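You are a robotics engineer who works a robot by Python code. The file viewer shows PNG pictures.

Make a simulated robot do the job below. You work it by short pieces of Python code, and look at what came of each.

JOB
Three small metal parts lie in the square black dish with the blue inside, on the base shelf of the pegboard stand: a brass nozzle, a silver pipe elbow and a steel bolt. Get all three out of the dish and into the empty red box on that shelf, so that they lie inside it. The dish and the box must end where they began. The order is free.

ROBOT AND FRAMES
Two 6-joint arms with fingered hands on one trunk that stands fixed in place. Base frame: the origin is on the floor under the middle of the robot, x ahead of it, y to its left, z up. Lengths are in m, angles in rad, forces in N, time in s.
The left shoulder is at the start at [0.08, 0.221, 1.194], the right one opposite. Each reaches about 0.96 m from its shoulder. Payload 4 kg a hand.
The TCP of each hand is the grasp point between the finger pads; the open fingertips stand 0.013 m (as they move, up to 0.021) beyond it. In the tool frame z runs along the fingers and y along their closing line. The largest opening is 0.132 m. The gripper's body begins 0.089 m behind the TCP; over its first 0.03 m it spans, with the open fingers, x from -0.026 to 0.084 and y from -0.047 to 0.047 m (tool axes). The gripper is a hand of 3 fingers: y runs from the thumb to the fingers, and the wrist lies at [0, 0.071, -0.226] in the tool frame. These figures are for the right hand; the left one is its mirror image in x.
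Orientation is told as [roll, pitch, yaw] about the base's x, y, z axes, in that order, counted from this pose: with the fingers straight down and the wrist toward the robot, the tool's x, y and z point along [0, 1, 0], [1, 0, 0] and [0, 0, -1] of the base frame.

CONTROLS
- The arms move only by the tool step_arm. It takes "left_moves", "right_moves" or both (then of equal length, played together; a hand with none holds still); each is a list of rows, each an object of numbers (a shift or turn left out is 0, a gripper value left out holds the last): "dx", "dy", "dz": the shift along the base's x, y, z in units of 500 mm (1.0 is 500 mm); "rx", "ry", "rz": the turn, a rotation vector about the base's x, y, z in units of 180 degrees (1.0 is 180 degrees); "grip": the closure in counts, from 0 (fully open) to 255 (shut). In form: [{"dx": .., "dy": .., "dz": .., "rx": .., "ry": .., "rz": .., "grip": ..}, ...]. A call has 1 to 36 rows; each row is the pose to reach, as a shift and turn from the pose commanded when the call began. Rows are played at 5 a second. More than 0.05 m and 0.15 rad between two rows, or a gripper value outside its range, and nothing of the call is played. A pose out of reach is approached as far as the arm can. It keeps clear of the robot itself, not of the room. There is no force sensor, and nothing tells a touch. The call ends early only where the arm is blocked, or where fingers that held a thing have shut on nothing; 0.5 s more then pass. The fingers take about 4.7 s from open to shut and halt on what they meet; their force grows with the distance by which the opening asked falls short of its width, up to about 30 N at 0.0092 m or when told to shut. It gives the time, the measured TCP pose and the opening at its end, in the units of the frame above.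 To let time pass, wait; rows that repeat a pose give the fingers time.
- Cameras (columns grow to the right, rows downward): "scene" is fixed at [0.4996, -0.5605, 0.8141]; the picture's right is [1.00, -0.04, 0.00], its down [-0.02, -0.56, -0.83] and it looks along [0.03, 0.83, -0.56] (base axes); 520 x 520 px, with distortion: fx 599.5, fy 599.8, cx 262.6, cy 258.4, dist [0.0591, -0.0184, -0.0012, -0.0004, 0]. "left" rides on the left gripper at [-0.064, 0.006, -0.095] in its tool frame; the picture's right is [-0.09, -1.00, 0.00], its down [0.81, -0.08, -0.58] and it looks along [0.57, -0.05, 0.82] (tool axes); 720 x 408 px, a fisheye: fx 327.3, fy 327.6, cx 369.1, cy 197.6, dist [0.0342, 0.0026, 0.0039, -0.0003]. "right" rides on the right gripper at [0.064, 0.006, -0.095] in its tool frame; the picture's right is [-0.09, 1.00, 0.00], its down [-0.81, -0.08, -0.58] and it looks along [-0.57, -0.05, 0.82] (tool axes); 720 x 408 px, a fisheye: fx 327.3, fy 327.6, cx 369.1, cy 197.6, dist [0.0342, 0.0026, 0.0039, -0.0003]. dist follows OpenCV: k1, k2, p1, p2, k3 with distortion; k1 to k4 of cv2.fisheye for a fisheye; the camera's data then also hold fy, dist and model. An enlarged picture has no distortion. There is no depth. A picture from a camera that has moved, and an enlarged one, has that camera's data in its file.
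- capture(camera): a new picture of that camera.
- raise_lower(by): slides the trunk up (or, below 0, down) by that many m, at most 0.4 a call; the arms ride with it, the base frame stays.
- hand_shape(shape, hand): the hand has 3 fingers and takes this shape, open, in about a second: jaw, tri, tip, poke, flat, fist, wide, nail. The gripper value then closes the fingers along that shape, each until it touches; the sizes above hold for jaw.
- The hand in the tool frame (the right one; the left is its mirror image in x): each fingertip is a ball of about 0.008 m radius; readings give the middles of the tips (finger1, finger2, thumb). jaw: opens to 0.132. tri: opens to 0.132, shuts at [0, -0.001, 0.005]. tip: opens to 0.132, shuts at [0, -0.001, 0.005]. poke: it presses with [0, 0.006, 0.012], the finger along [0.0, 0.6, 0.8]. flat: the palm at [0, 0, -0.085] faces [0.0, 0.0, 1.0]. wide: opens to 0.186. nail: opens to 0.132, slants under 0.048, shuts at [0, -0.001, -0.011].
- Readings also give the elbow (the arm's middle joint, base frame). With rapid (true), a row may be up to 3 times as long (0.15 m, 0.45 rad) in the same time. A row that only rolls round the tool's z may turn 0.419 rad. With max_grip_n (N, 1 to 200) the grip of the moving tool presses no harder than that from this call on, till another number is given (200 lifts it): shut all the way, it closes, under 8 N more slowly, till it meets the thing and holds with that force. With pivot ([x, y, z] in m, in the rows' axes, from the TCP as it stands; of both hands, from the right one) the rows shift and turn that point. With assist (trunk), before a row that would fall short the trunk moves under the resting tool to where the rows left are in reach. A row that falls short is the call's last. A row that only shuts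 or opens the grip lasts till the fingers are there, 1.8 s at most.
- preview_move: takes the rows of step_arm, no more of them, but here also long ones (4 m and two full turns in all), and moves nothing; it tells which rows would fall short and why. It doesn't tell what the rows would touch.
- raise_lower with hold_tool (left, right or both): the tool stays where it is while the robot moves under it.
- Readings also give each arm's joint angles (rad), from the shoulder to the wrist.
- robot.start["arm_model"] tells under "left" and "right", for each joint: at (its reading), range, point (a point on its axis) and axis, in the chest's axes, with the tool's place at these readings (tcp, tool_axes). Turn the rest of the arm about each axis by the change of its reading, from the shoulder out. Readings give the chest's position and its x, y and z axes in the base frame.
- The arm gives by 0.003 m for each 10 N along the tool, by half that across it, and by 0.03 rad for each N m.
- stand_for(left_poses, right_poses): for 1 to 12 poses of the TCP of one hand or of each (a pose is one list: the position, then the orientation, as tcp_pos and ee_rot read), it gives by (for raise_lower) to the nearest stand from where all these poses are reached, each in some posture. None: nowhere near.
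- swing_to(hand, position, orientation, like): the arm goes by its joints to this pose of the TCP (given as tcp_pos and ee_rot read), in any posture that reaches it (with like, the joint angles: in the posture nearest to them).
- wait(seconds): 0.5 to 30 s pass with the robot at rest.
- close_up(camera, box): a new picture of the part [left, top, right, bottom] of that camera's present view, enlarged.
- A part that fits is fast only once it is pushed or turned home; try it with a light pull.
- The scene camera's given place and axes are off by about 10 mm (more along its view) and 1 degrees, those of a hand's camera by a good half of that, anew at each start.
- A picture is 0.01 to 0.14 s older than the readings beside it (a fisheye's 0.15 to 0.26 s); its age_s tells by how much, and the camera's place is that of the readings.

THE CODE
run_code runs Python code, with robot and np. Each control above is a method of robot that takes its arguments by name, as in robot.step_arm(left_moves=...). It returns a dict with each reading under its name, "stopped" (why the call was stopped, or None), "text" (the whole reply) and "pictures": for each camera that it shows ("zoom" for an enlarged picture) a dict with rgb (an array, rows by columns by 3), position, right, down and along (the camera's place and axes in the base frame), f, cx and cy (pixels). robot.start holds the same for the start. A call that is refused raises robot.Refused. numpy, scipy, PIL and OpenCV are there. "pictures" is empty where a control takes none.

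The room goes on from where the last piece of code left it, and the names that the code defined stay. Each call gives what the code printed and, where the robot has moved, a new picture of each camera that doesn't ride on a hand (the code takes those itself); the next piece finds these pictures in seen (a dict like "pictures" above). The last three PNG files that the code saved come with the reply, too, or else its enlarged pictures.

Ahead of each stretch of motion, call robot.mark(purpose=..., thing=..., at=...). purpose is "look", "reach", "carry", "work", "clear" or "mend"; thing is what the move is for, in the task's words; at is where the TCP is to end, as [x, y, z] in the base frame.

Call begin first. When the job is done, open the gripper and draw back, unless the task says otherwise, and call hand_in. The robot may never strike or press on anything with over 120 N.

Request:
begin()

```text
The code runs in /workdir/runs/start0.
clock: 0.0
left_tcp_pos: [0.3816, 0.1639, 0.4678]
left_ee_rot: [-0.001, 0.001, -0.001]
left_opening: 0.1317
left_shape: jaw
left_fingertips: [[-0.0119, 0.0738, 0.0041], [0.0129, 0.074, 0.0057], [0.0007, -0.0746, 0.0037]]
left_joint angles: [-0.15, 0.047, 0.0, 1.257, 0.106, -1.993, 0.159]
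left_elbow: [0.1353, 0.2111, 0.8215]
right_tcp_pos: [0.3214, -0.1105, 0.4442]
right_ee_rot: [0.001, 0.003, 0.001]
right_opening: 0.1319
right_shape: jaw
right_fingertips: [[0.0126, 0.0737, 0.0053], [-0.0115, 0.0735, 0.0052], [-0.0001, -0.075, 0.0043]]
right_joint angles: [-0.339, -0.052, 0.0, 1.292, 0.227, -1.901, 0.339]
right_elbow: [0.0979, -0.2167, 0.8147]
trunk travel left (down, up): [-0.446, 0.394]
chest position: [0.0031, -0.0002, 1.1941]
chest axes: [[1.0, 0.0, -0.0016], [0.0, 1.0, -0.0001], [0.0016, 0.0001, 1.0]]
at 0 s; pictures: scene
```

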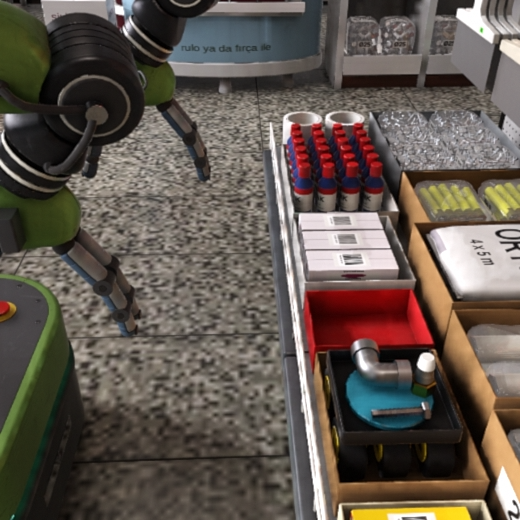

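```python
from PIL import Image
import json
print({k:v for k,v in robot.start.items() if k not in('pictures',)})
s=robot.start['pictures']['scene']
print({k:v for k,v in s.items() if k!='rgb'})
def save(p,name,scale=1):
    im=Image.fromarray(np.asarray(p['rgb']).astype(np.uint8))
    if scale!=1: im=im.resize((int(im.width*scale),int(im.height*scale)),Image.LANCZOS)
    im.save(name)
z=robot.close_up(camera='scene',box=[300,270,490,460])
print(z['text'])
zp=z['pictures']['zoom']; print({k:v for k,v in zp.items() if k!='rgb'}, zp['rgb'].shape)
save(zp,'z1.png')
l=robot.capture(camera='left');r=robot.capture(camera='right')
print({k:v for k,v in r['pictures']['right'].items() if k!='rgb'})
save(l['pictures']['left'],'l.png');save(r['pictures']['right'],'r.png')
```

```text
{'stopped': None, 'text': 'clock: 0.0\nleft_tcp_pos: [0.3816, 0.1639, 0.4678]\nleft_ee_rot: [-0.001, 0.001, -0.001]\nleft_opening: 0.1317\nleft_shape: jaw\nleft_fingertips: [[-0.0119, 0.0738, 0.0041], [0.0129, 0.074, 0.0057], [0.0007, -0.0746, 0.0037]]\nleft_joint angles: [-0.15, 0.047, 0.0, 1.257, 0.106, -1.993, 0.159]\nleft_elbow: [0.1353, 0.2111, 0.8215]\nright_tcp_pos: [0.3214, -0.1105, 0.4442]\nright_ee_rot: [0.001, 0.003, 0.001]\nright_opening: 0.1319\nright_shape: jaw\nright_fingertips: [[0.0126, 0.0737, 0.0053], [-0.0115, 0.0735, 0.0052], [-0.0001, -0.075, 0.0043]]\nright_joint angles: [-0.339, -0.052, 0.0, 1.292, 0.227, -1.901, 0.339]\nright_elbow: [0.0979, -0.2167, 0.8147]\ntrunk travel left (down, up): [-0.446, 0.394]\nchest position: [0.0031, -0.0002, 1.1941]\nchest axes: [[1.0, 0.0, -0.0016], [0.0, 1.0, -0.0001], [0.0016, 0.0001, 1.0]]', 'clock': 0.0, 'left_tcp_pos': [0.3816, 0.1639, 0.4678], 'left_ee_rot': [-0.001, 0.001, -0.001], 'left_opening': 0.1317, 'left_shape': 'jaw', 'left_fingertips':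 [[-0.0119, 0.0738, 0.0041], [0.0129, 0.074, 0.0057], [0.0007, -0.0746, 0.0037]], 'left_joint angles': [-0.15, 0.047, 0.0, 1.257, 0.106, -1.993, 0.159], 'left_elbow': [0.1353, 0.2111, 0.8215], 'right_tcp_pos': [0.3214, -0.1105, 0.4442], 'right_ee_rot': [0.001, 0.003, 0.001], 'right_opening': 0.1319, 'right_shape': 'jaw', 'right_fingertips': [[0.0126, 0.0737, 0.0053], [-0.0115, 0.0735, 0.0052], [-0.0001, -0.075, 0.0043]], 'right_joint angles': [-0.339, -0.052, 0.0, 1.292, 0.227, -1.901, 0.339], 'right_elbow': [0.0979, -0.2167, 0.8147], 'trunk travel left (down, up)': [-0.446, 0.394], 'chest position': [0.0031, -0.0002, 1.1941], 'chest axes': [[1.0, 0.0, -0.0016], [0.0, 1.0, -0.0001], [0.0016, 0.0001, 1.0]], 'arm_model': {'left': {'at': [-0.15027, 0.0466, 0.0, 1.25734, 0.10577, -1.99369, 0.15917], 'range': [[-1.8675, 1.8675], [-1.15192, 2.16421], [0.0, 0.0], [0.03491, 2.56563], [-2.86234, 2.86234], [-2.00713, 2.00713], [-3.00197, 3.00197]], 'point': [[0.0779, 0.2207, 0.1039], [0.0781, 0.2207, 0.0003], [0.0835, 0.22, -0.1121], [0.1334, 0.2125, -0.3725], [0.228, 0.1982, -0.4378], [0.4499, 0.1646, -0.4987], [0.405, 0.1646, -0.5525]], 'axis': [[-0.0016, -0.0001, 1.0], [-0.1498, -0.9887, -0.0003], [0.0, 0.0, 0.0], [-0.1498, -0.9887, -0.0003], [-0.9541, 0.1445, 0.2622], [-0.1216, -0.9874, 0.1015], [0.6411, -0.0001, 0.7675]], 'slides': [False, False, False, False, False, False, False], 'tcp': [0.3797, 0.1646, -0.7245], 'tool_axes': [[-0.0001, 1.0, 0.0001], [1.0, 0.0001, 0.0023], [0.0023, 0.0001, -1.0]]}, 'right': {'at': [-0.33877, -0.05184, 0.0, 1.29207, 0.22759, -1.90119, 0.33877], 'range': [[-1.8675, 1.8675], [-1.15192, 2.16421], [0.0, 0.0], [0.03491, 2.56563], [-2.86234, 2.86234], [-2.00713, 2.00713], [-3.00197, 3.00197]], 'point': [[0.0779, -0.2209, 0.1039], [0.0781, -0.2209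, 0.0002], [0.0728, -0.2229, -0.1121], [0.0961, -0.2147, -0.3762], [0.1823, -0.1844, -0.4474], [0.3899, -0.1113, -0.5226], [0.345, -0.1113, -0.5763]], 'axis': [[0.0016, 0.0001, -1.0], [0.3323, -0.9432, 0.0005], [0.0, 0.0, 0.0], [0.3323, -0.9432, 0.0005], [0.8927, 0.3144, -0.323], [0.2551, -0.9432, -0.2131], [-0.6411, 0.0, -0.7675]], 'slides': [False, False, False, False, False, False, False], 'tcp': [0.3197, -0.1113, -0.7483], 'tool_axes': [[-0.0001, 1.0, 0.0], [1.0, 0.0001, 0.0022], [0.0022, 0.0, -1.0]]}}}
{'position': array([ 0.4996, -0.5605,  0.8141]), 'right': array([ 0.9994, -0.0356,  0.    ]), 'down': array([-0.02  , -0.5623, -0.8267]), 'along': array([ 0.0294,  0.8261, -0.5627]), 'f': 599.5, 'cx': 262.6, 'cy': 258.4, 'fy': 599.8, 'dist': array([ 0.0591, -0.0184, -0.0012, -0.0004,  0.    ]), 'model': 'radial', 'age_s': 0.099}
2.75 times; it has an f, cx and cy of its own
{'position': array([ 0.4996, -0.5605,  0.8141]), 'right': array([ 0.9994, -0.0356,  0.    ]), 'down': array([-0.02  , -0.5623, -0.8267]), 'along': array([ 0.0294,  0.8261, -0.5627]), 'f': 1650.4, 'cx': -102.0, 'cy': -32.0, 'age_s': 0.099} (520, 520, 3)
{'position': array([ 0.3272, -0.0468,  0.5402]), 'right': array([ 0.9957, -0.0931, -0.0019]), 'down': array([-0.0751, -0.8152,  0.5743]), 'along': array([-0.0551, -0.5718, -0.8186]), 'f': 327.3, 'cx': 369.1, 'cy': 197.6, 'fy': 327.6, 'dist': array([ 0.0342,  0.0026,  0.0039, -0.0003]), 'model': 'fisheye', 'age_s': 0.171}
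at 0 s; pictures: z1.png, l.png, r.png
```

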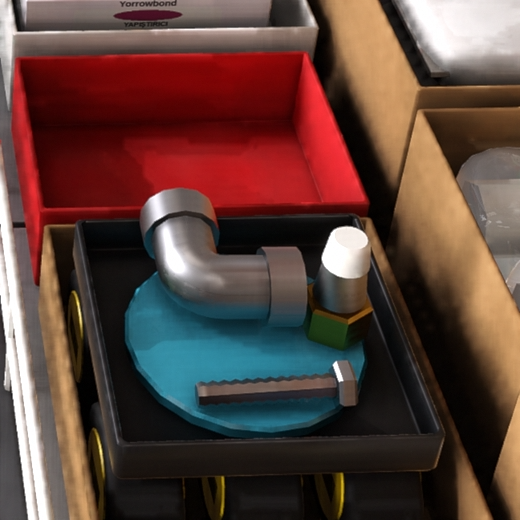

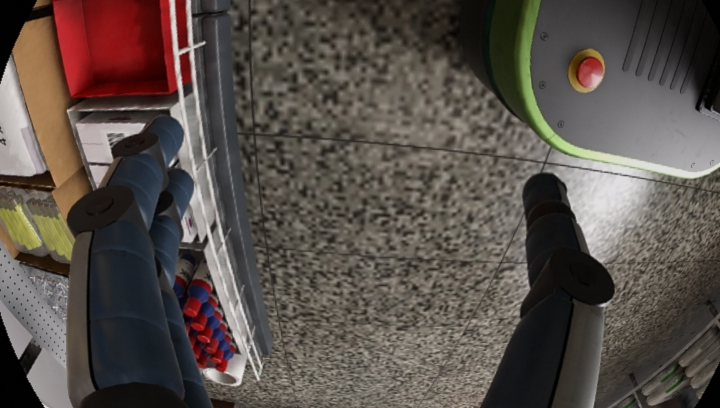

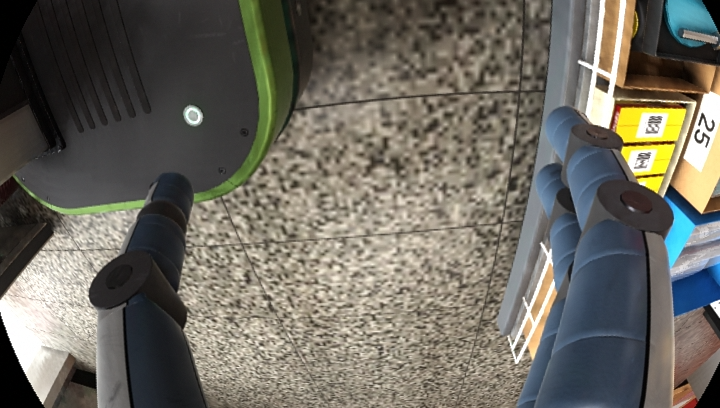

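```python
S0=robot.start['pictures']['scene']; L0=l['pictures']['left']; R0=r['pictures']['right']
save(S0,'s0.png',2)
z=robot.close_up(camera='scene',box=[335,325,455,445]); Z2=z['pictures']['zoom']; save(Z2,'z2.png',2)
print({k:v for k,v in Z2.items() if k!='rgb'})
z=robot.close_up(camera='scene',box=[340,0,520,180]); Z3=z['pictures']['zoom']; save(Z3,'z3.png',1.5)
print({k:v for k,v in L0.items() if k!='rgb'})
```

```text
{'position': array([ 0.4996, -0.5605,  0.8141]), 'right': array([ 0.9994, -0.0356,  0.    ]), 'down': array([-0.02  , -0.5623, -0.8267]), 'along': array([ 0.0294,  0.8261, -0.5627]), 'f': 2611.8, 'cx': -313.7, 'cy': -288.7, 'age_s': 0.099}
{'position': array([0.3877, 0.1015, 0.5634]), 'right': array([-0.9956, -0.0934,  0.0016]), 'down': array([-0.0754,  0.8144,  0.5755]), 'along': array([-0.0551,  0.5728, -0.8178]), 'f': 327.3, 'cx': 369.1, 'cy': 197.6, 'fy': 327.6, 'dist': array([ 0.0342,  0.0026,  0.0039, -0.0003]), 'model': 'fisheye', 'age_s': 0.249}
at 0 s; pictures: s0.png, z2.png, z3.png
```

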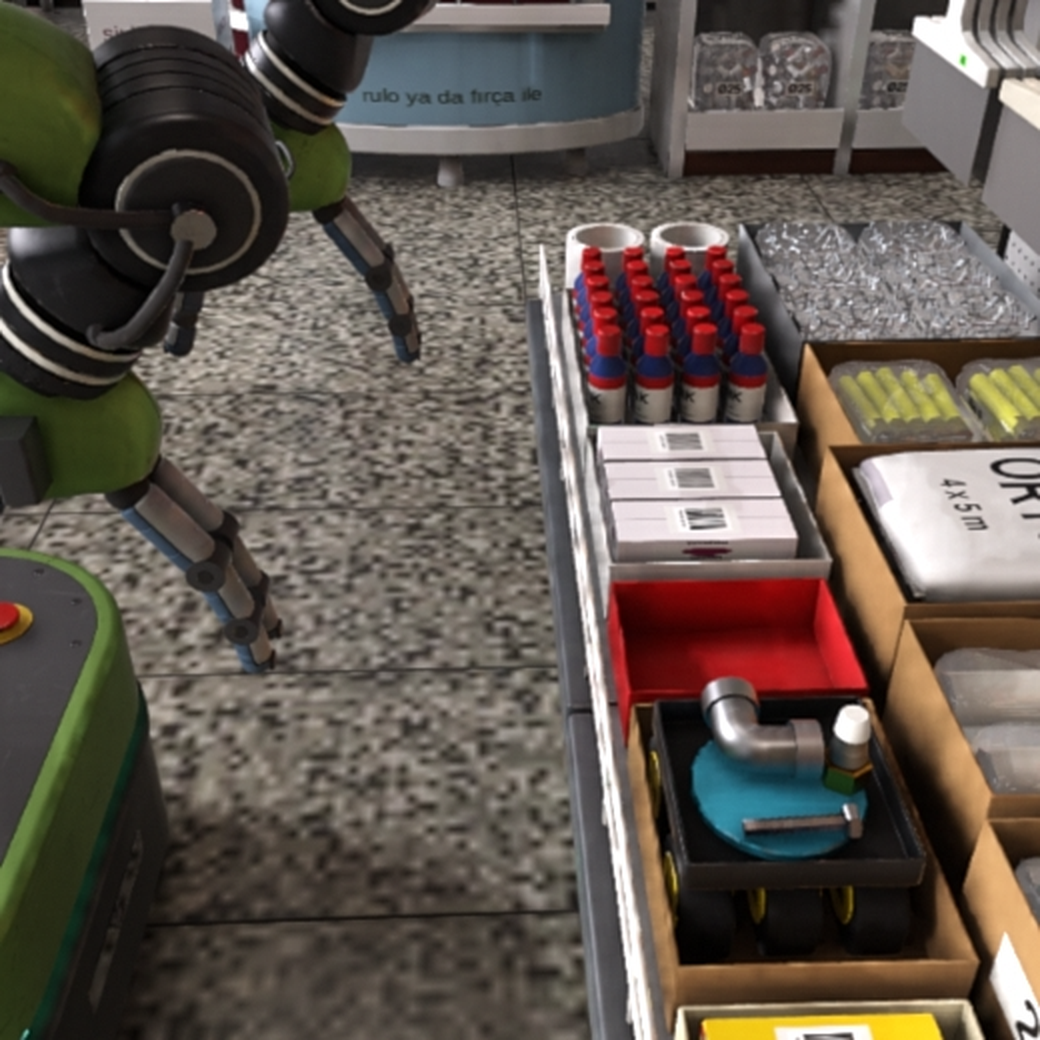

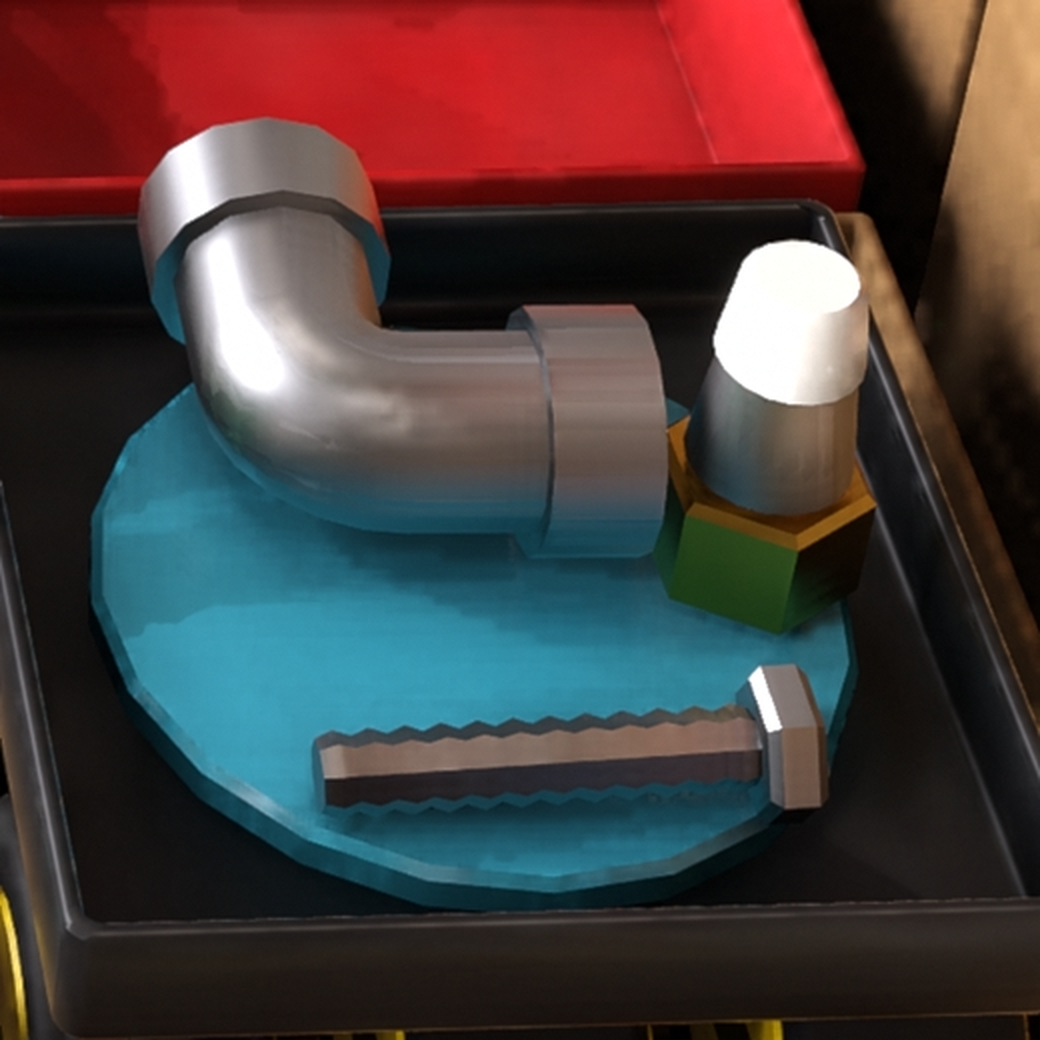

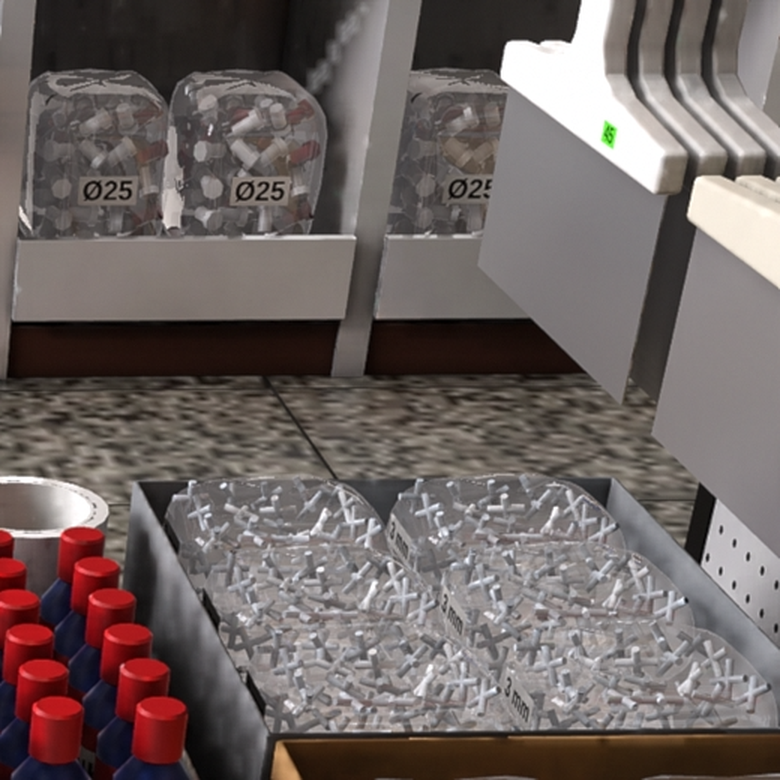

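```python
import cv2
from scipy.spatial.transform import Rotation as Rot
def Kof(p): return np.array([[p['f'],0,p['cx']],[0,p.get('fy',p['f']),p['cy']],[0,0,1.]])
def Rof(p): return np.stack([p['right'],p['down'],p['along']],1)
def ray(p,u,v):
    pt=np.array([[[u,v]]],float)
    m=p.get('model')
    if m=='fisheye':
        x=(u-p['cx'])/p['f'];y=(v-p['cy'])/p['fy']; td=np.hypot(x,y); t=td; k=p['dist']
        for _ in range(30): t=td/(1+k[0]*t**2+k[1]*t**4+k[2]*t**6+k[3]*t**8)
        d=np.array([x/td*np.sin(t),y/td*np.sin(t),np.cos(t)])
    elif m=='radial':
        n=cv2.undistortPoints(pt,Kof(p),np.array(p['dist']))[0,0]; d=np.array([n[0],n[1],1])
    else: d=np.array([(u-p['cx'])/p['f'],(v-p['cy'])/p['f'],1])
    d=Rof(p)@d
    return np.array(p['position'],float),d/np.linalg.norm(d)
def proj(p,X):
    c=Rof(p).T@(np.array(X,float)-p['position']); m=p.get('model')
    if m=='fisheye':
        r=np.hypot(c[0],c[1]); t=np.arctan2(r,c[2]);k=p['dist']; td=t*(1+k[0]*t**2+k[1]*t**4+k[2]*t**6+k[3]*t**8)
        return np.array([p['cx']+p['f']*td*c[0]/r,p['cy']+p['fy']*td*c[1]/r])
    if m=='radial':
        return cv2.projectPoints(c[None],np.zeros(3),np.zeros(3),Kof(p),np.array(p['dist']))[0].ravel()
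    return np.array([p['cx']+p['f']*c[0]/c[2],p['cy']+p['f']*c[1]/c[2]])
def tri(*rays):
    A=np.zeros((3,3));b=np.zeros(3)
    for o,d in rays:
        M=np.eye(3)-np.outer(d,d);A+=M;b+=M@o
    X=np.linalg.solve(A,b)
    return X,[np.linalg.norm(np.cross(X-o,d)) for o,d in rays]
def atz(p,u,v,z):
    o,d=ray(p,u,v); return o+d*(z-o[2])/d[2]
np.set_printoptions(precision=4,suppress=True)
z=robot.close_up(camera='left',box=[30,0,230,150]); ZL=z['pictures']['zoom']; print(z['text'],{k:v for k,v in ZL.items() if k!='rgb'},ZL['rgb'].shape); save(ZL,'zl.png',2)
z=robot.close_up(camera='right',box=[590,0,720,130]); ZR=z['pictures']['zoom']; print(z['text'],{k:v for k,v in ZR.items() if k!='rgb'},ZR['rgb'].shape); save(ZR,'zr.png',2)
z=robot.close_up(camera='scene',box=[280,280,520,520]); Z4=z['pictures']['zoom']; print({k:v for k,v in Z4.items() if k!='rgb'}); save(Z4,'z4.png',2)
```

```text
1.11 times; it has an f, cx and cy of its own {'position': array([0.3877, 0.1015, 0.5634]), 'right': array([-0.9956, -0.0934,  0.0016]), 'down': array([-0.0754,  0.8144,  0.5755]), 'along': array([-0.0551,  0.5728, -0.8178]), 'f': 361.8, 'cx': 775.8, 'cy': 775.8, 'age_s': 0.249} (720, 720, 3)
1.16 times; it has an f, cx and cy of its own {'position': array([ 0.3272, -0.0468,  0.5402]), 'right': array([ 0.9957, -0.0931, -0.0019]), 'down': array([-0.0751, -0.8152,  0.5743]), 'along': array([-0.0551, -0.5718, -0.8186]), 'f': 378.7, 'cx': -92.2, 'cy': 811.9, 'age_s': 0.171} (720, 720, 3)
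{'position': array([ 0.4996, -0.5605,  0.8141]), 'right': array([ 0.9994, -0.0356,  0.    ]), 'down': array([-0.02  , -0.5623, -0.8267]), 'along': array([ 0.0294,  0.8261, -0.5627]), 'f': 1311.6, 'cx': -37.9, 'cy': -47.2, 'age_s': 0.099}
at 0 s; pictures: zl.png, zr.png, z4.png
```

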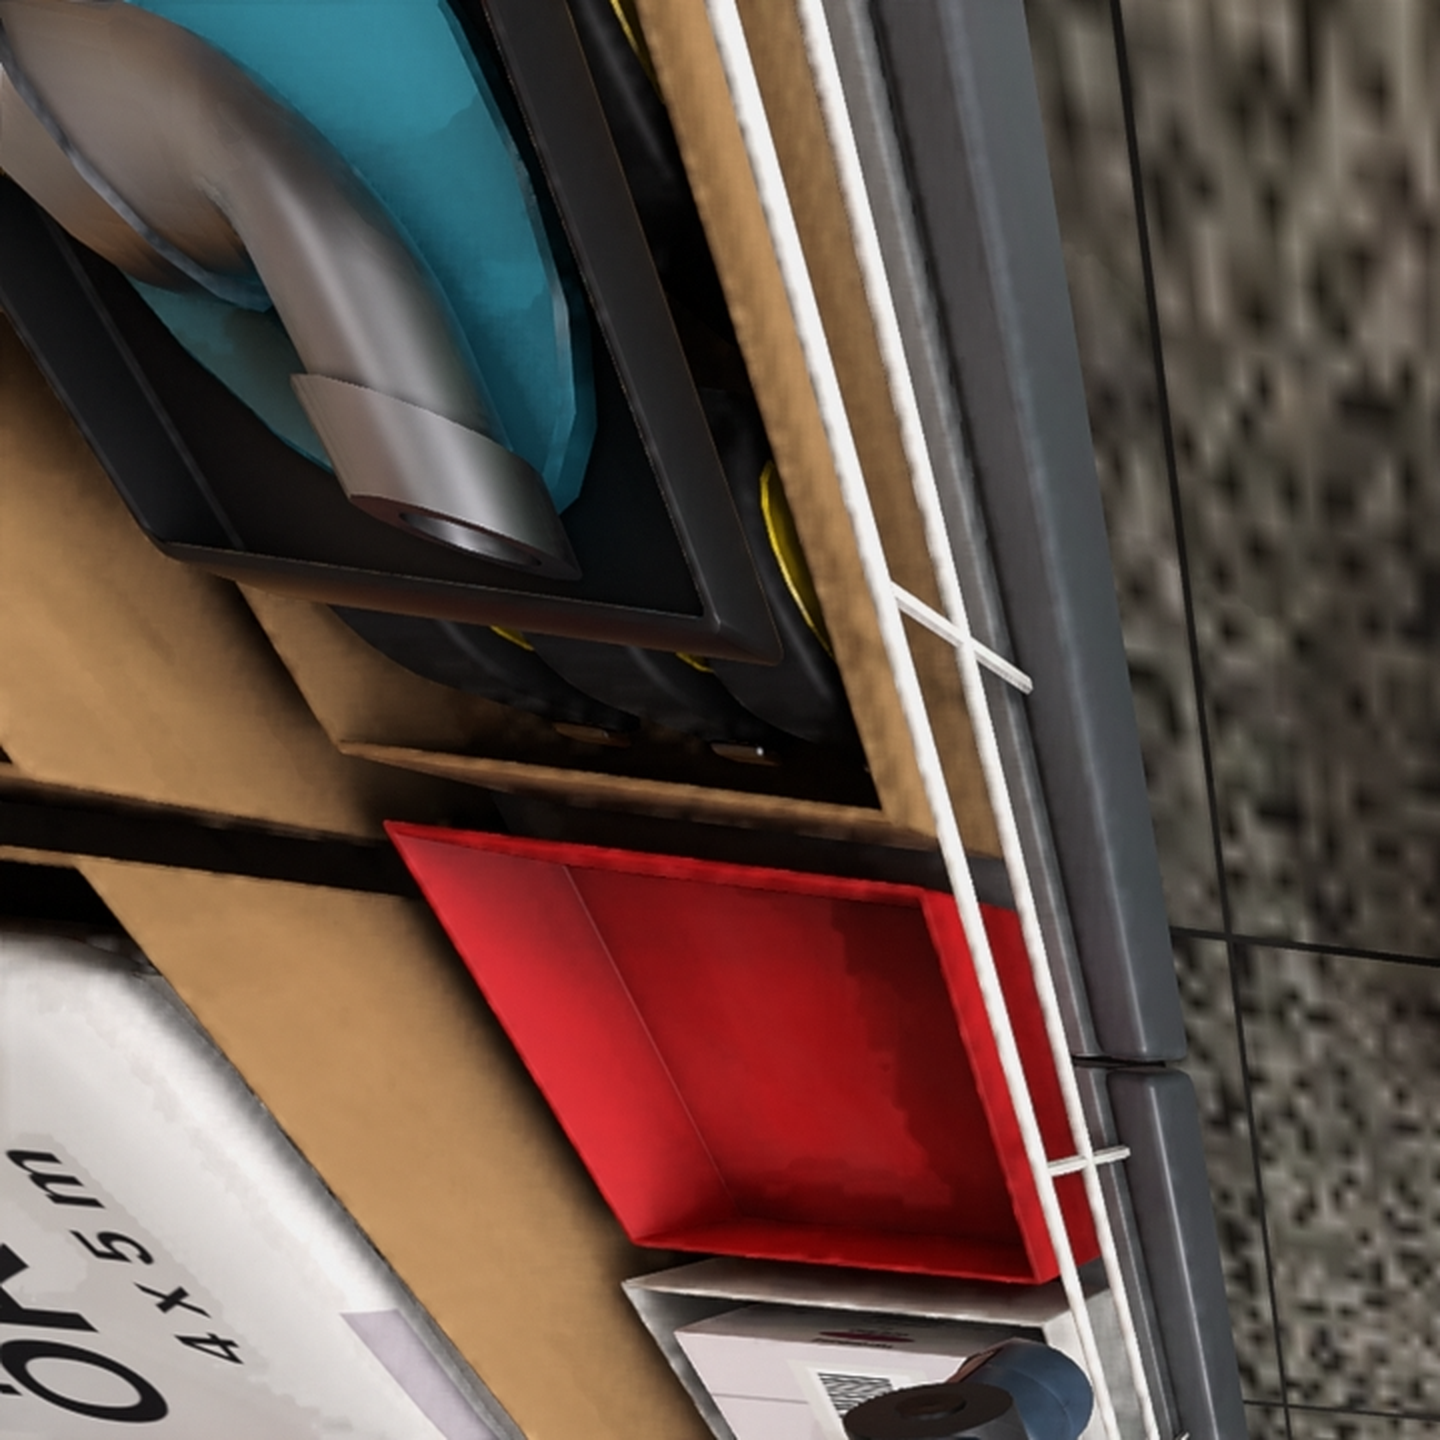

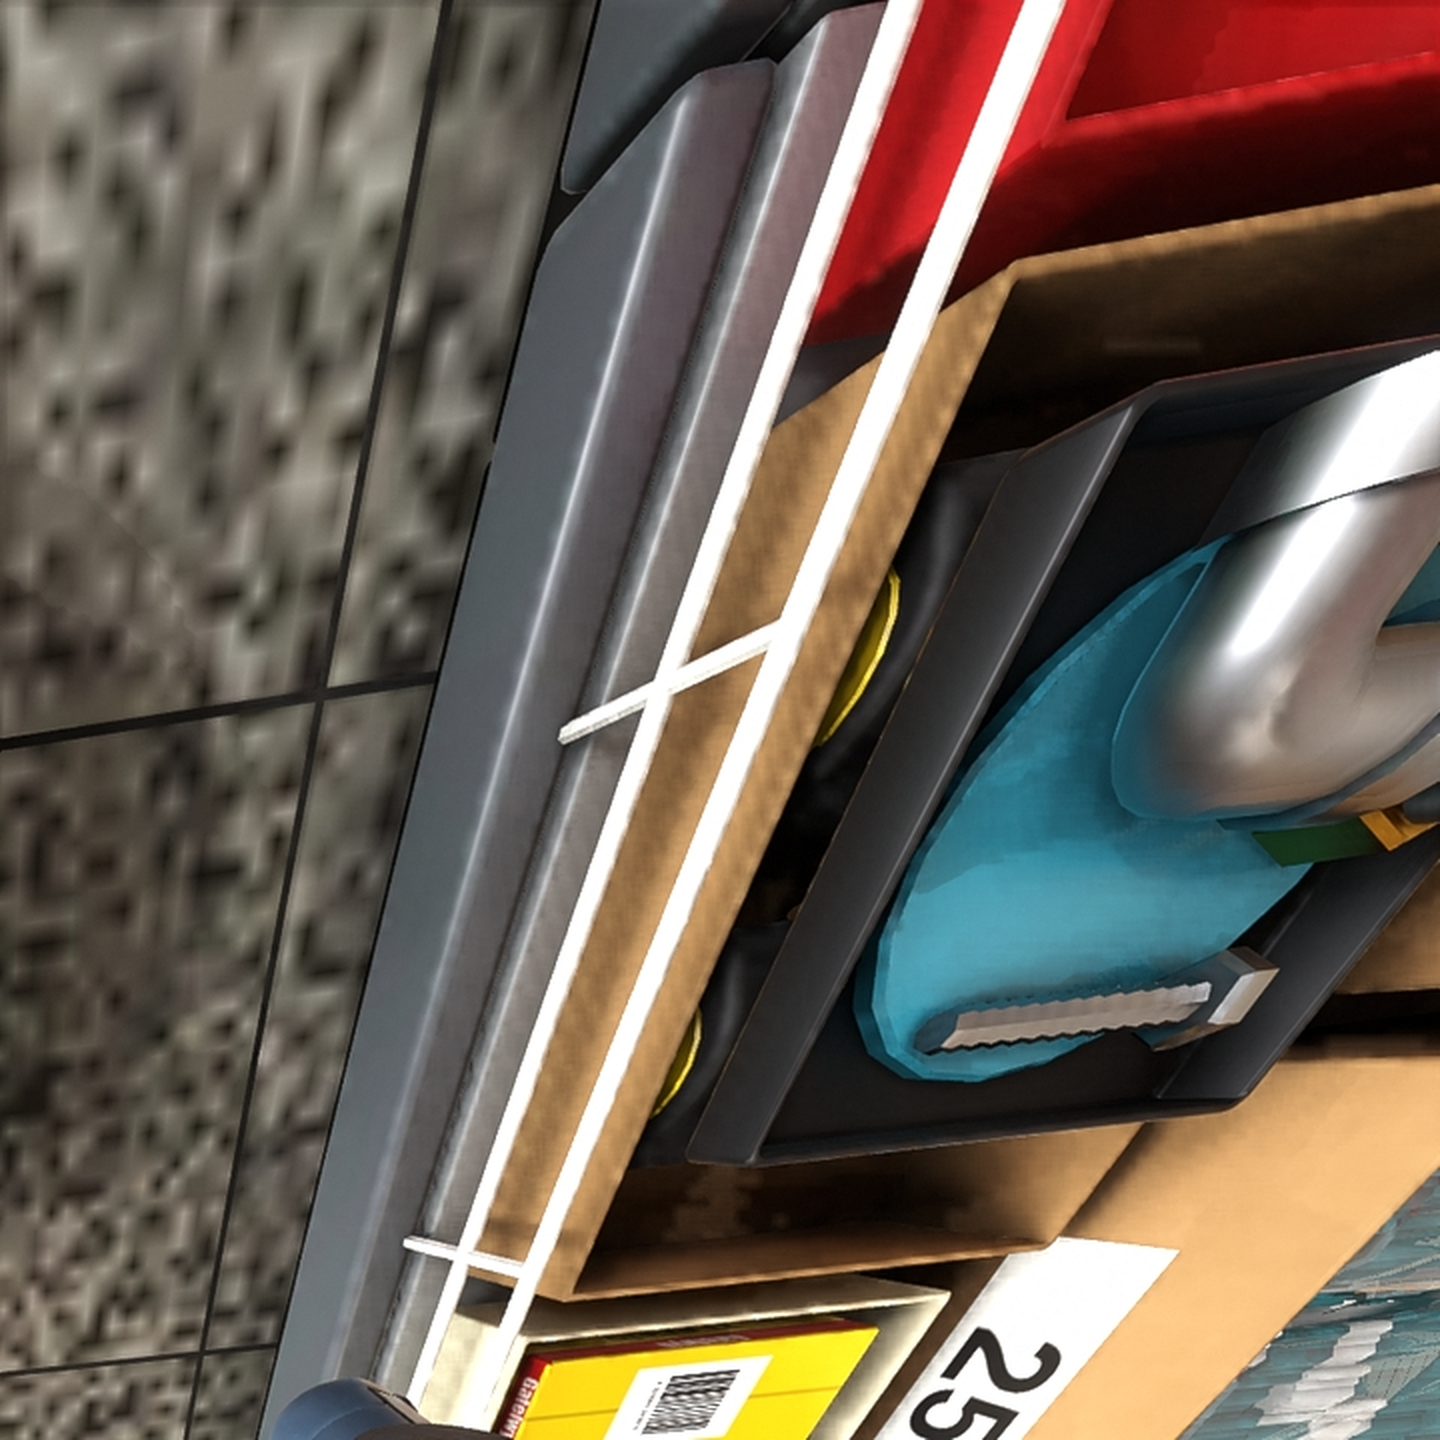

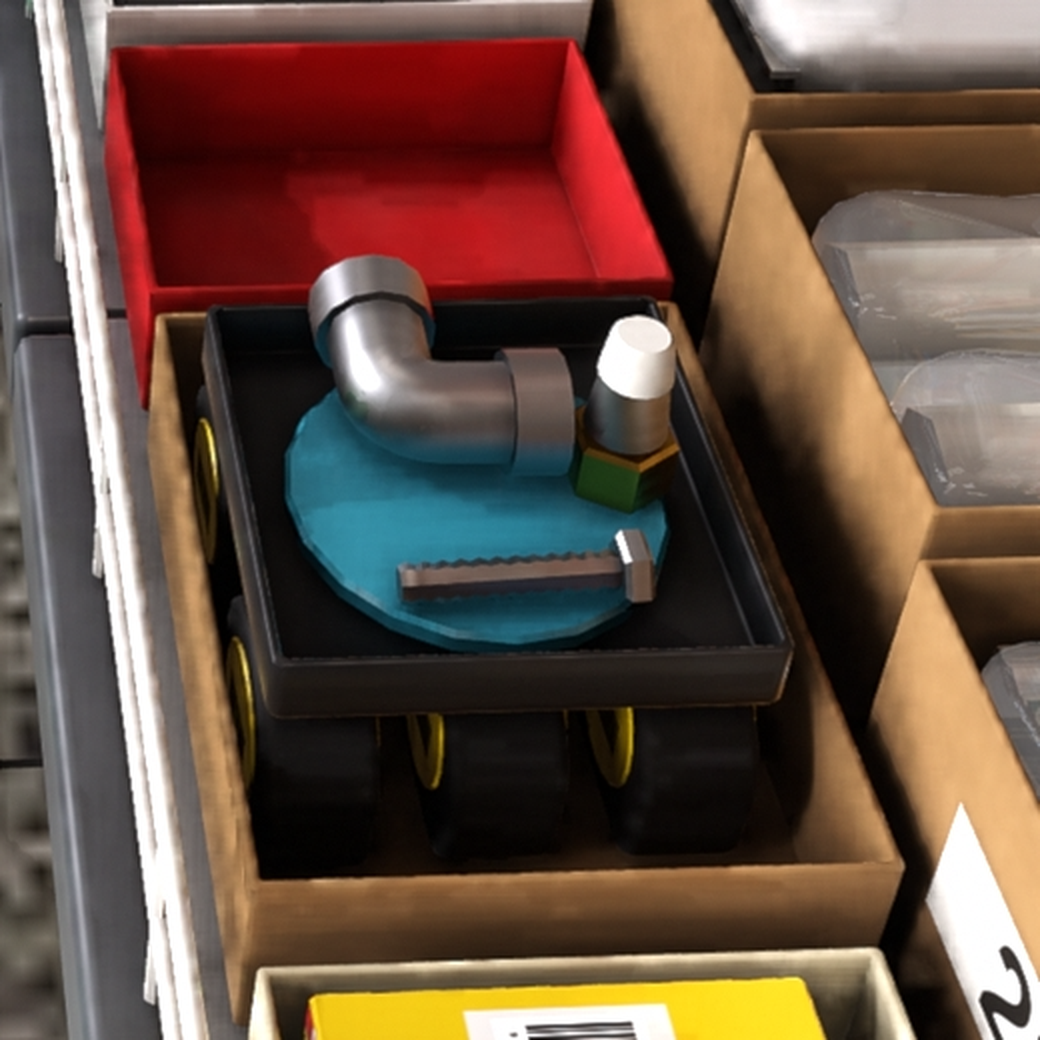

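```python
def h(u,v,s=2): return ((u+0.5)/s-0.5,(v+0.5)/s-0.5)
obs={
'red+y-x':{'S':(110,48),'L':(1042,1282)},
'red+y+x':{'S':(574,39),'L':(635,1244)},
'red-y+x':{'S':(672,281),'L':(385,821)},
'red-y-x':{'S':(152,290),'L':(924,888),'R':(1060,125)},
'dish+y-x':{'S':(210,307),'L':(710,622),'R':(1148,388)},
'dish+y+x':{'S':(654,298),'L':(160,545)},
'dish-y+x':{'S':(791,645),'R':(1245,1102)},
'dish-y-x':{'S':(275,662),'R':(755,1160)},
'cart+y-x':{'S':(156,315),'L':(888,815),'R':(1012,262)},
'cart+y+x':{'S':(675,303),'L':(338,748)},
'cart-y+x':{'S':(903,865),'R':(1050,1245)},
'cart-y-x':{'S':(251,885),'R':(570,1298)},
'bolttip':{'S':(402,582),'R':(935,1032)},
}
cams={'S':Z4,'L':ZL,'R':ZR}
for k,o in obs.items():
    X,e=tri(*[ray(cams[c],*h(*uv)) for c,uv in o.items()]); print(k,X,np.array(e))
```

```text
red+y-x [0.5987 0.2061 0.2315] [0.0052 0.0052]
red+y+x [0.7694 0.2067 0.2304] [0.0041 0.0041]
red-y+x [0.7709 0.0765 0.2285] [0.0038 0.0038]
red-y-x [0.5993 0.083  0.2304] [0.0079 0.0064 0.01  ]
dish+y-x [0.6107 0.0367 0.2652] [0.0077 0.0067 0.0092]
dish+y+x [0.7466 0.0304 0.2635] [0.0031 0.0031]
dish-y+x [ 0.7531 -0.0931  0.2566] [0.007 0.007]
dish-y-x [ 0.614  -0.0952  0.2574] [0.0071 0.0071]
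cart+y-x [0.5992 0.0662 0.2349] [0.008  0.0073 0.0096]
cart+y+x [0.7667 0.0607 0.2333] [0.0037 0.0037]
cart-y+x [ 0.7748 -0.1392  0.2238] [0.0069 0.0069]
cart-y-x [ 0.6038 -0.1416  0.2263] [0.0071 0.0071]
bolttip [ 0.653 -0.066  0.253] [0.0059 0.0059]
at 0 s; pictures: none, as the robot has not moved
```

```python
from PIL import ImageDraw
RT0=np.array([[0,1,0],[1,0,0],[0,0,-1.]]).T
def toolR(rpy): return Rot.from_euler('xyz',rpy).as_matrix()@RT0
def tips(st,hand): 
    R=toolR(st[hand+'_ee_rot']); return np.array(st[hand+'_tcp_pos'])+np.array(st[hand+'_fingertips'])@R.T
st0=robot.start
for hd in('left','right'):
    T=tips(st0,hd); print(hd,T,[proj(S0,t) for t in T],[proj(L0 if hd=='left' else R0,t) for t in T])
def zoom(cam,box): return robot.close_up(camera=cam,box=[int(b) for b in box])['pictures']['zoom']
def overlay(p,name,pts=(),scale=1,balls=(),lines=()):
    im=Image.fromarray(np.asarray(p['rgb']).astype(np.uint8)); im=im.resize((int(im.width*scale),int(im.height*scale)),Image.LANCZOS); d=ImageDraw.Draw(im)
    P=lambda X:(proj(p,X)+0.5)*scale-0.5
    for X in pts:
        u,v=P(X); d.line([u-5,v,u+5,v],fill=(255,0,255)); d.line([u,v-5,u,v+5],fill=(255,0,255))
    for X,r in balls:
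        a=np.array(X)-p['position']; a/=np.linalg.norm(a); b=np.cross(a,[0.1,0.2,1]); b/=np.linalg.norm(b); c=np.cross(a,b)
        d.line([tuple(P(X+r*(np.cos(t)*b+np.sin(t)*c))) for t in np.linspace(0,2*np.pi,40)],fill=(255,255,0))
    for Ls in lines:
        q=[]
        for A,B in zip(Ls[:-1],Ls[1:]):
            q+=[tuple(P(np.array(A)*(1-t)+np.array(B)*t)) for t in np.linspace(0,1,8)]
        d.line(q,fill=(0,255,0))
    im.save(name)
Za=zoom('scene',[80,260,170,350]); overlay(Za,'a.png',balls=[(t,0.008) for t in tips(st0,'right')[:2]],scale=2)
Zb=zoom('scene',[70,70,230,230]); overlay(Zb,'b.png',balls=[(t,0.008) for t in tips(st0,'left')],scale=2)
Zc=zoom('right',[120,60,620,300]); overlay(Zc,'c.png',balls=[(t,0.008) for t in tips(st0,'right')],scale=2)
print({k:v for k,v in Zc.items() if k!='rgb'})
```

```text
left [[0.4554 0.1519 0.4636]
 [0.4556 0.1767 0.462 ]
 [0.307  0.1647 0.4642]] [array([209.3316, 174.114 ]), array([210.2427, 166.9295]), array([ 95.9606, 170.7987])] [array([173.5807, 139.4971]), array([187.4989, 192.2319]), array([550.2833, 198.6418])]
right [[ 0.3951 -0.0978  0.4387]
 [ 0.3949 -0.1219  0.4388]
 [ 0.2464 -0.1107  0.4401]] [array([139.4342, 311.6252]), array([135.793 , 327.7371]), array([-21.7778, 323.0301])] [array([562.5878, 139.3818]), array([550.292 , 192.5004]), array([189.2071, 199.2068])]
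{'position': array([ 0.3272, -0.0468,  0.5402]), 'right': array([ 0.9957, -0.0931, -0.0019]), 'down': array([-0.0751, -0.8152,  0.5743]), 'along': array([-0.0551, -0.5718, -0.8186]), 'f': 362.1, 'cx': 358.0, 'cy': 387.5, 'age_s': 0.171}
at 0 s; pictures: a.png, b.png, c.png
```

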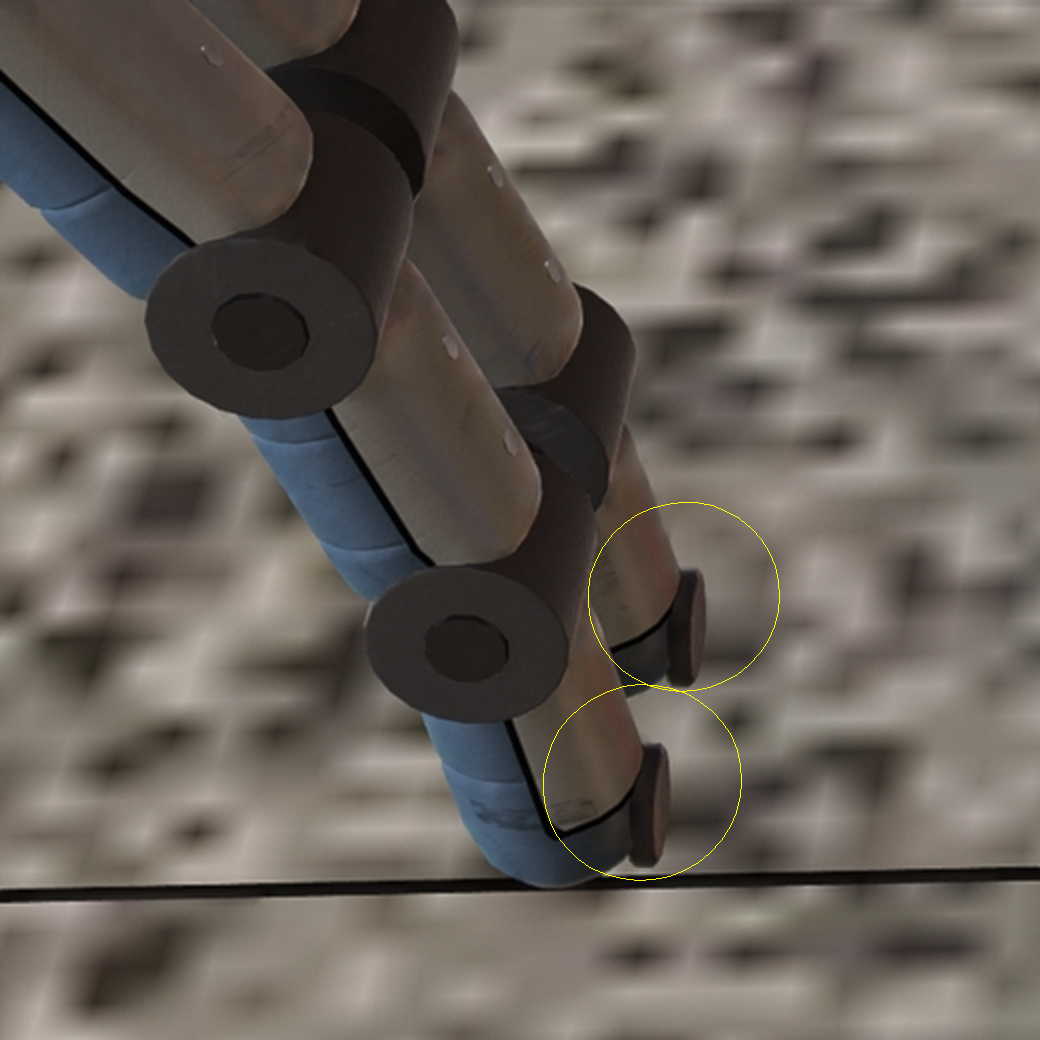

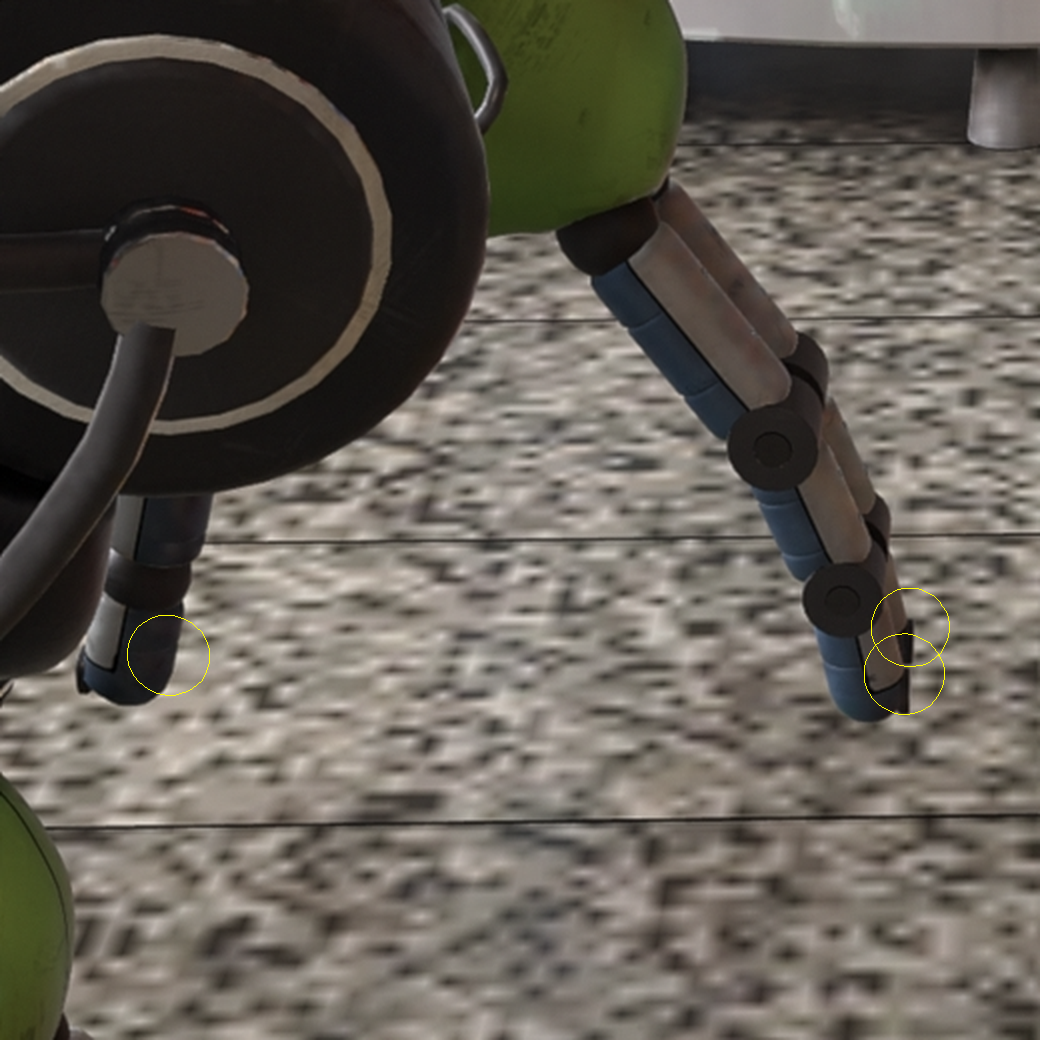

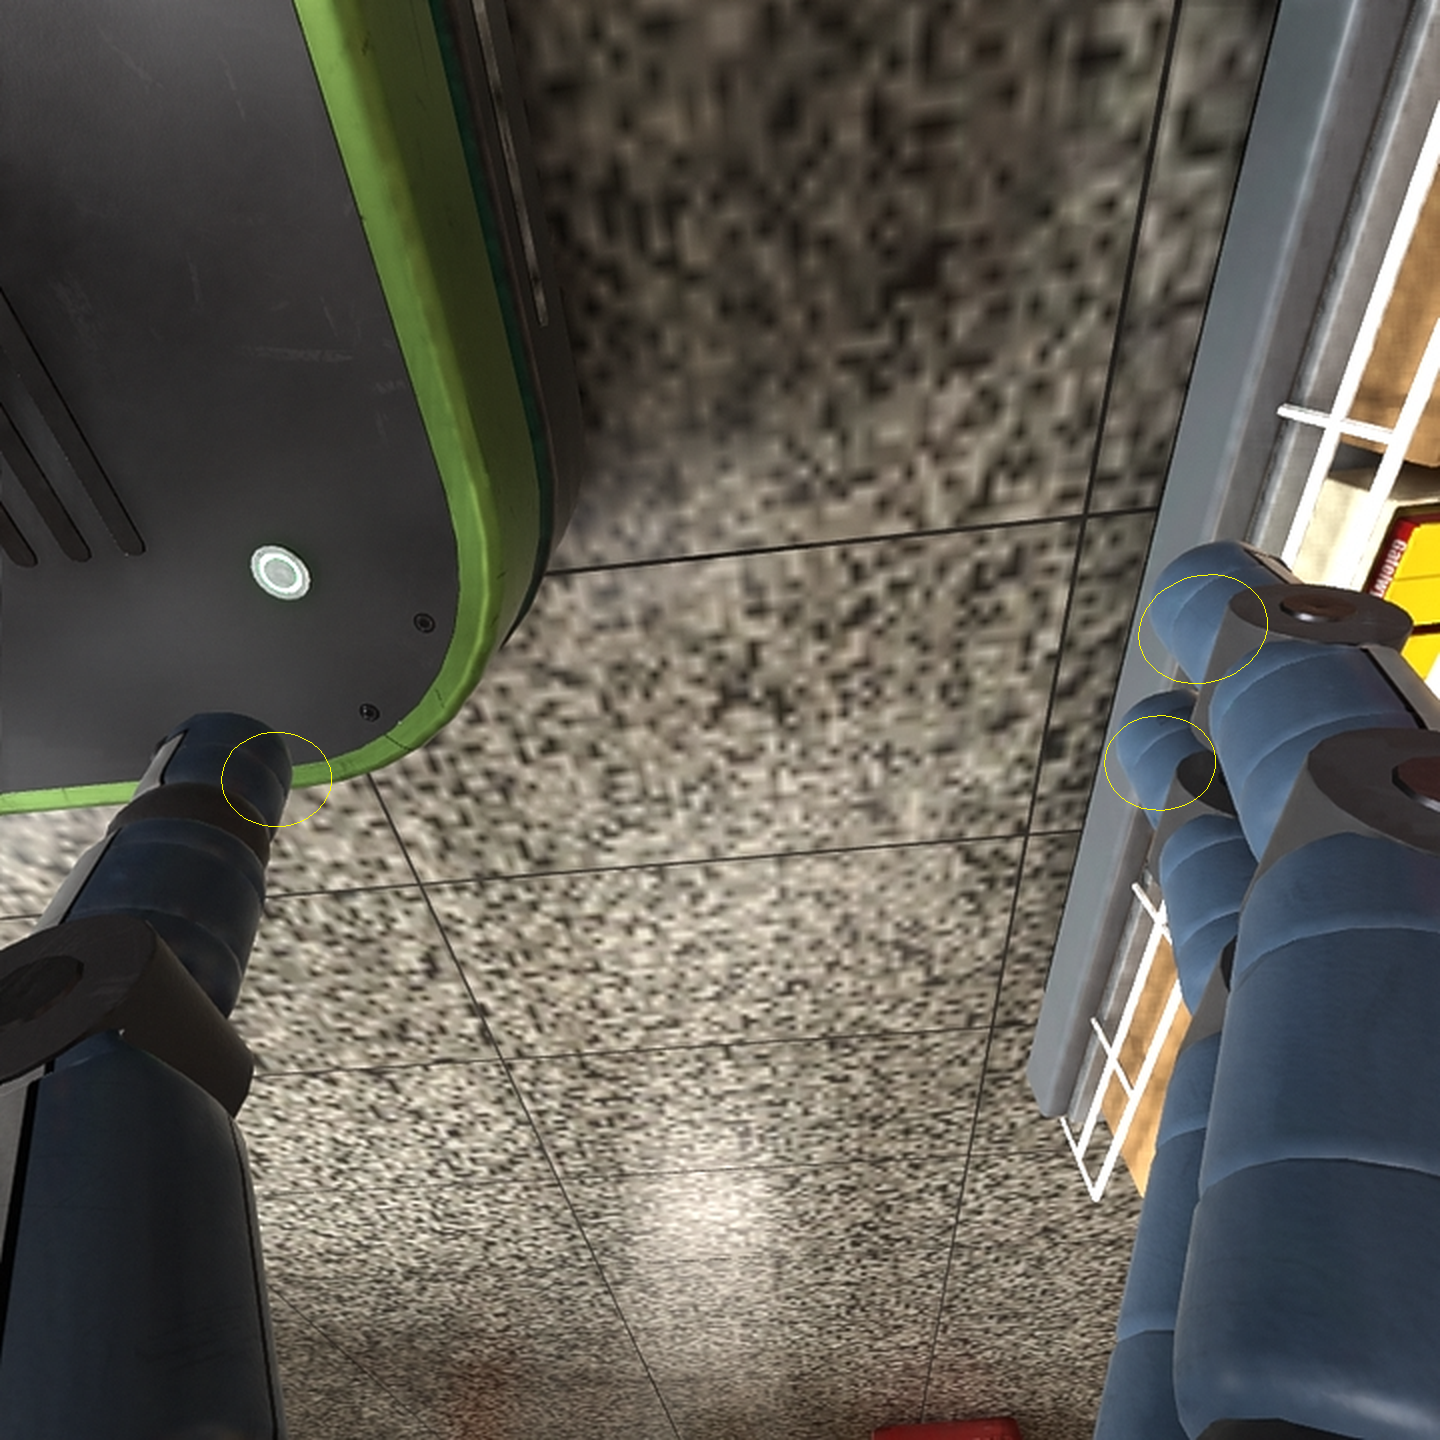

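```python
Zd=zoom('right',[505,90,625,210]); overlay(Zd,'a.png',balls=[(t,0.008) for t in tips(st0,'right')[:2]],scale=1.5)
Ze=zoom('right',[125,150,225,250]); overlay(Ze,'b.png',balls=[(t,0.008) for t in tips(st0,'right')[2:]],scale=1.5)
Zf=zoom('left',[120,60,620,300]); overlay(Zf,'c.png',balls=[(t,0.008) for t in tips(st0,'left')],scale=2)
```

```text
at 0 s; pictures: a.png, b.png, c.png
```

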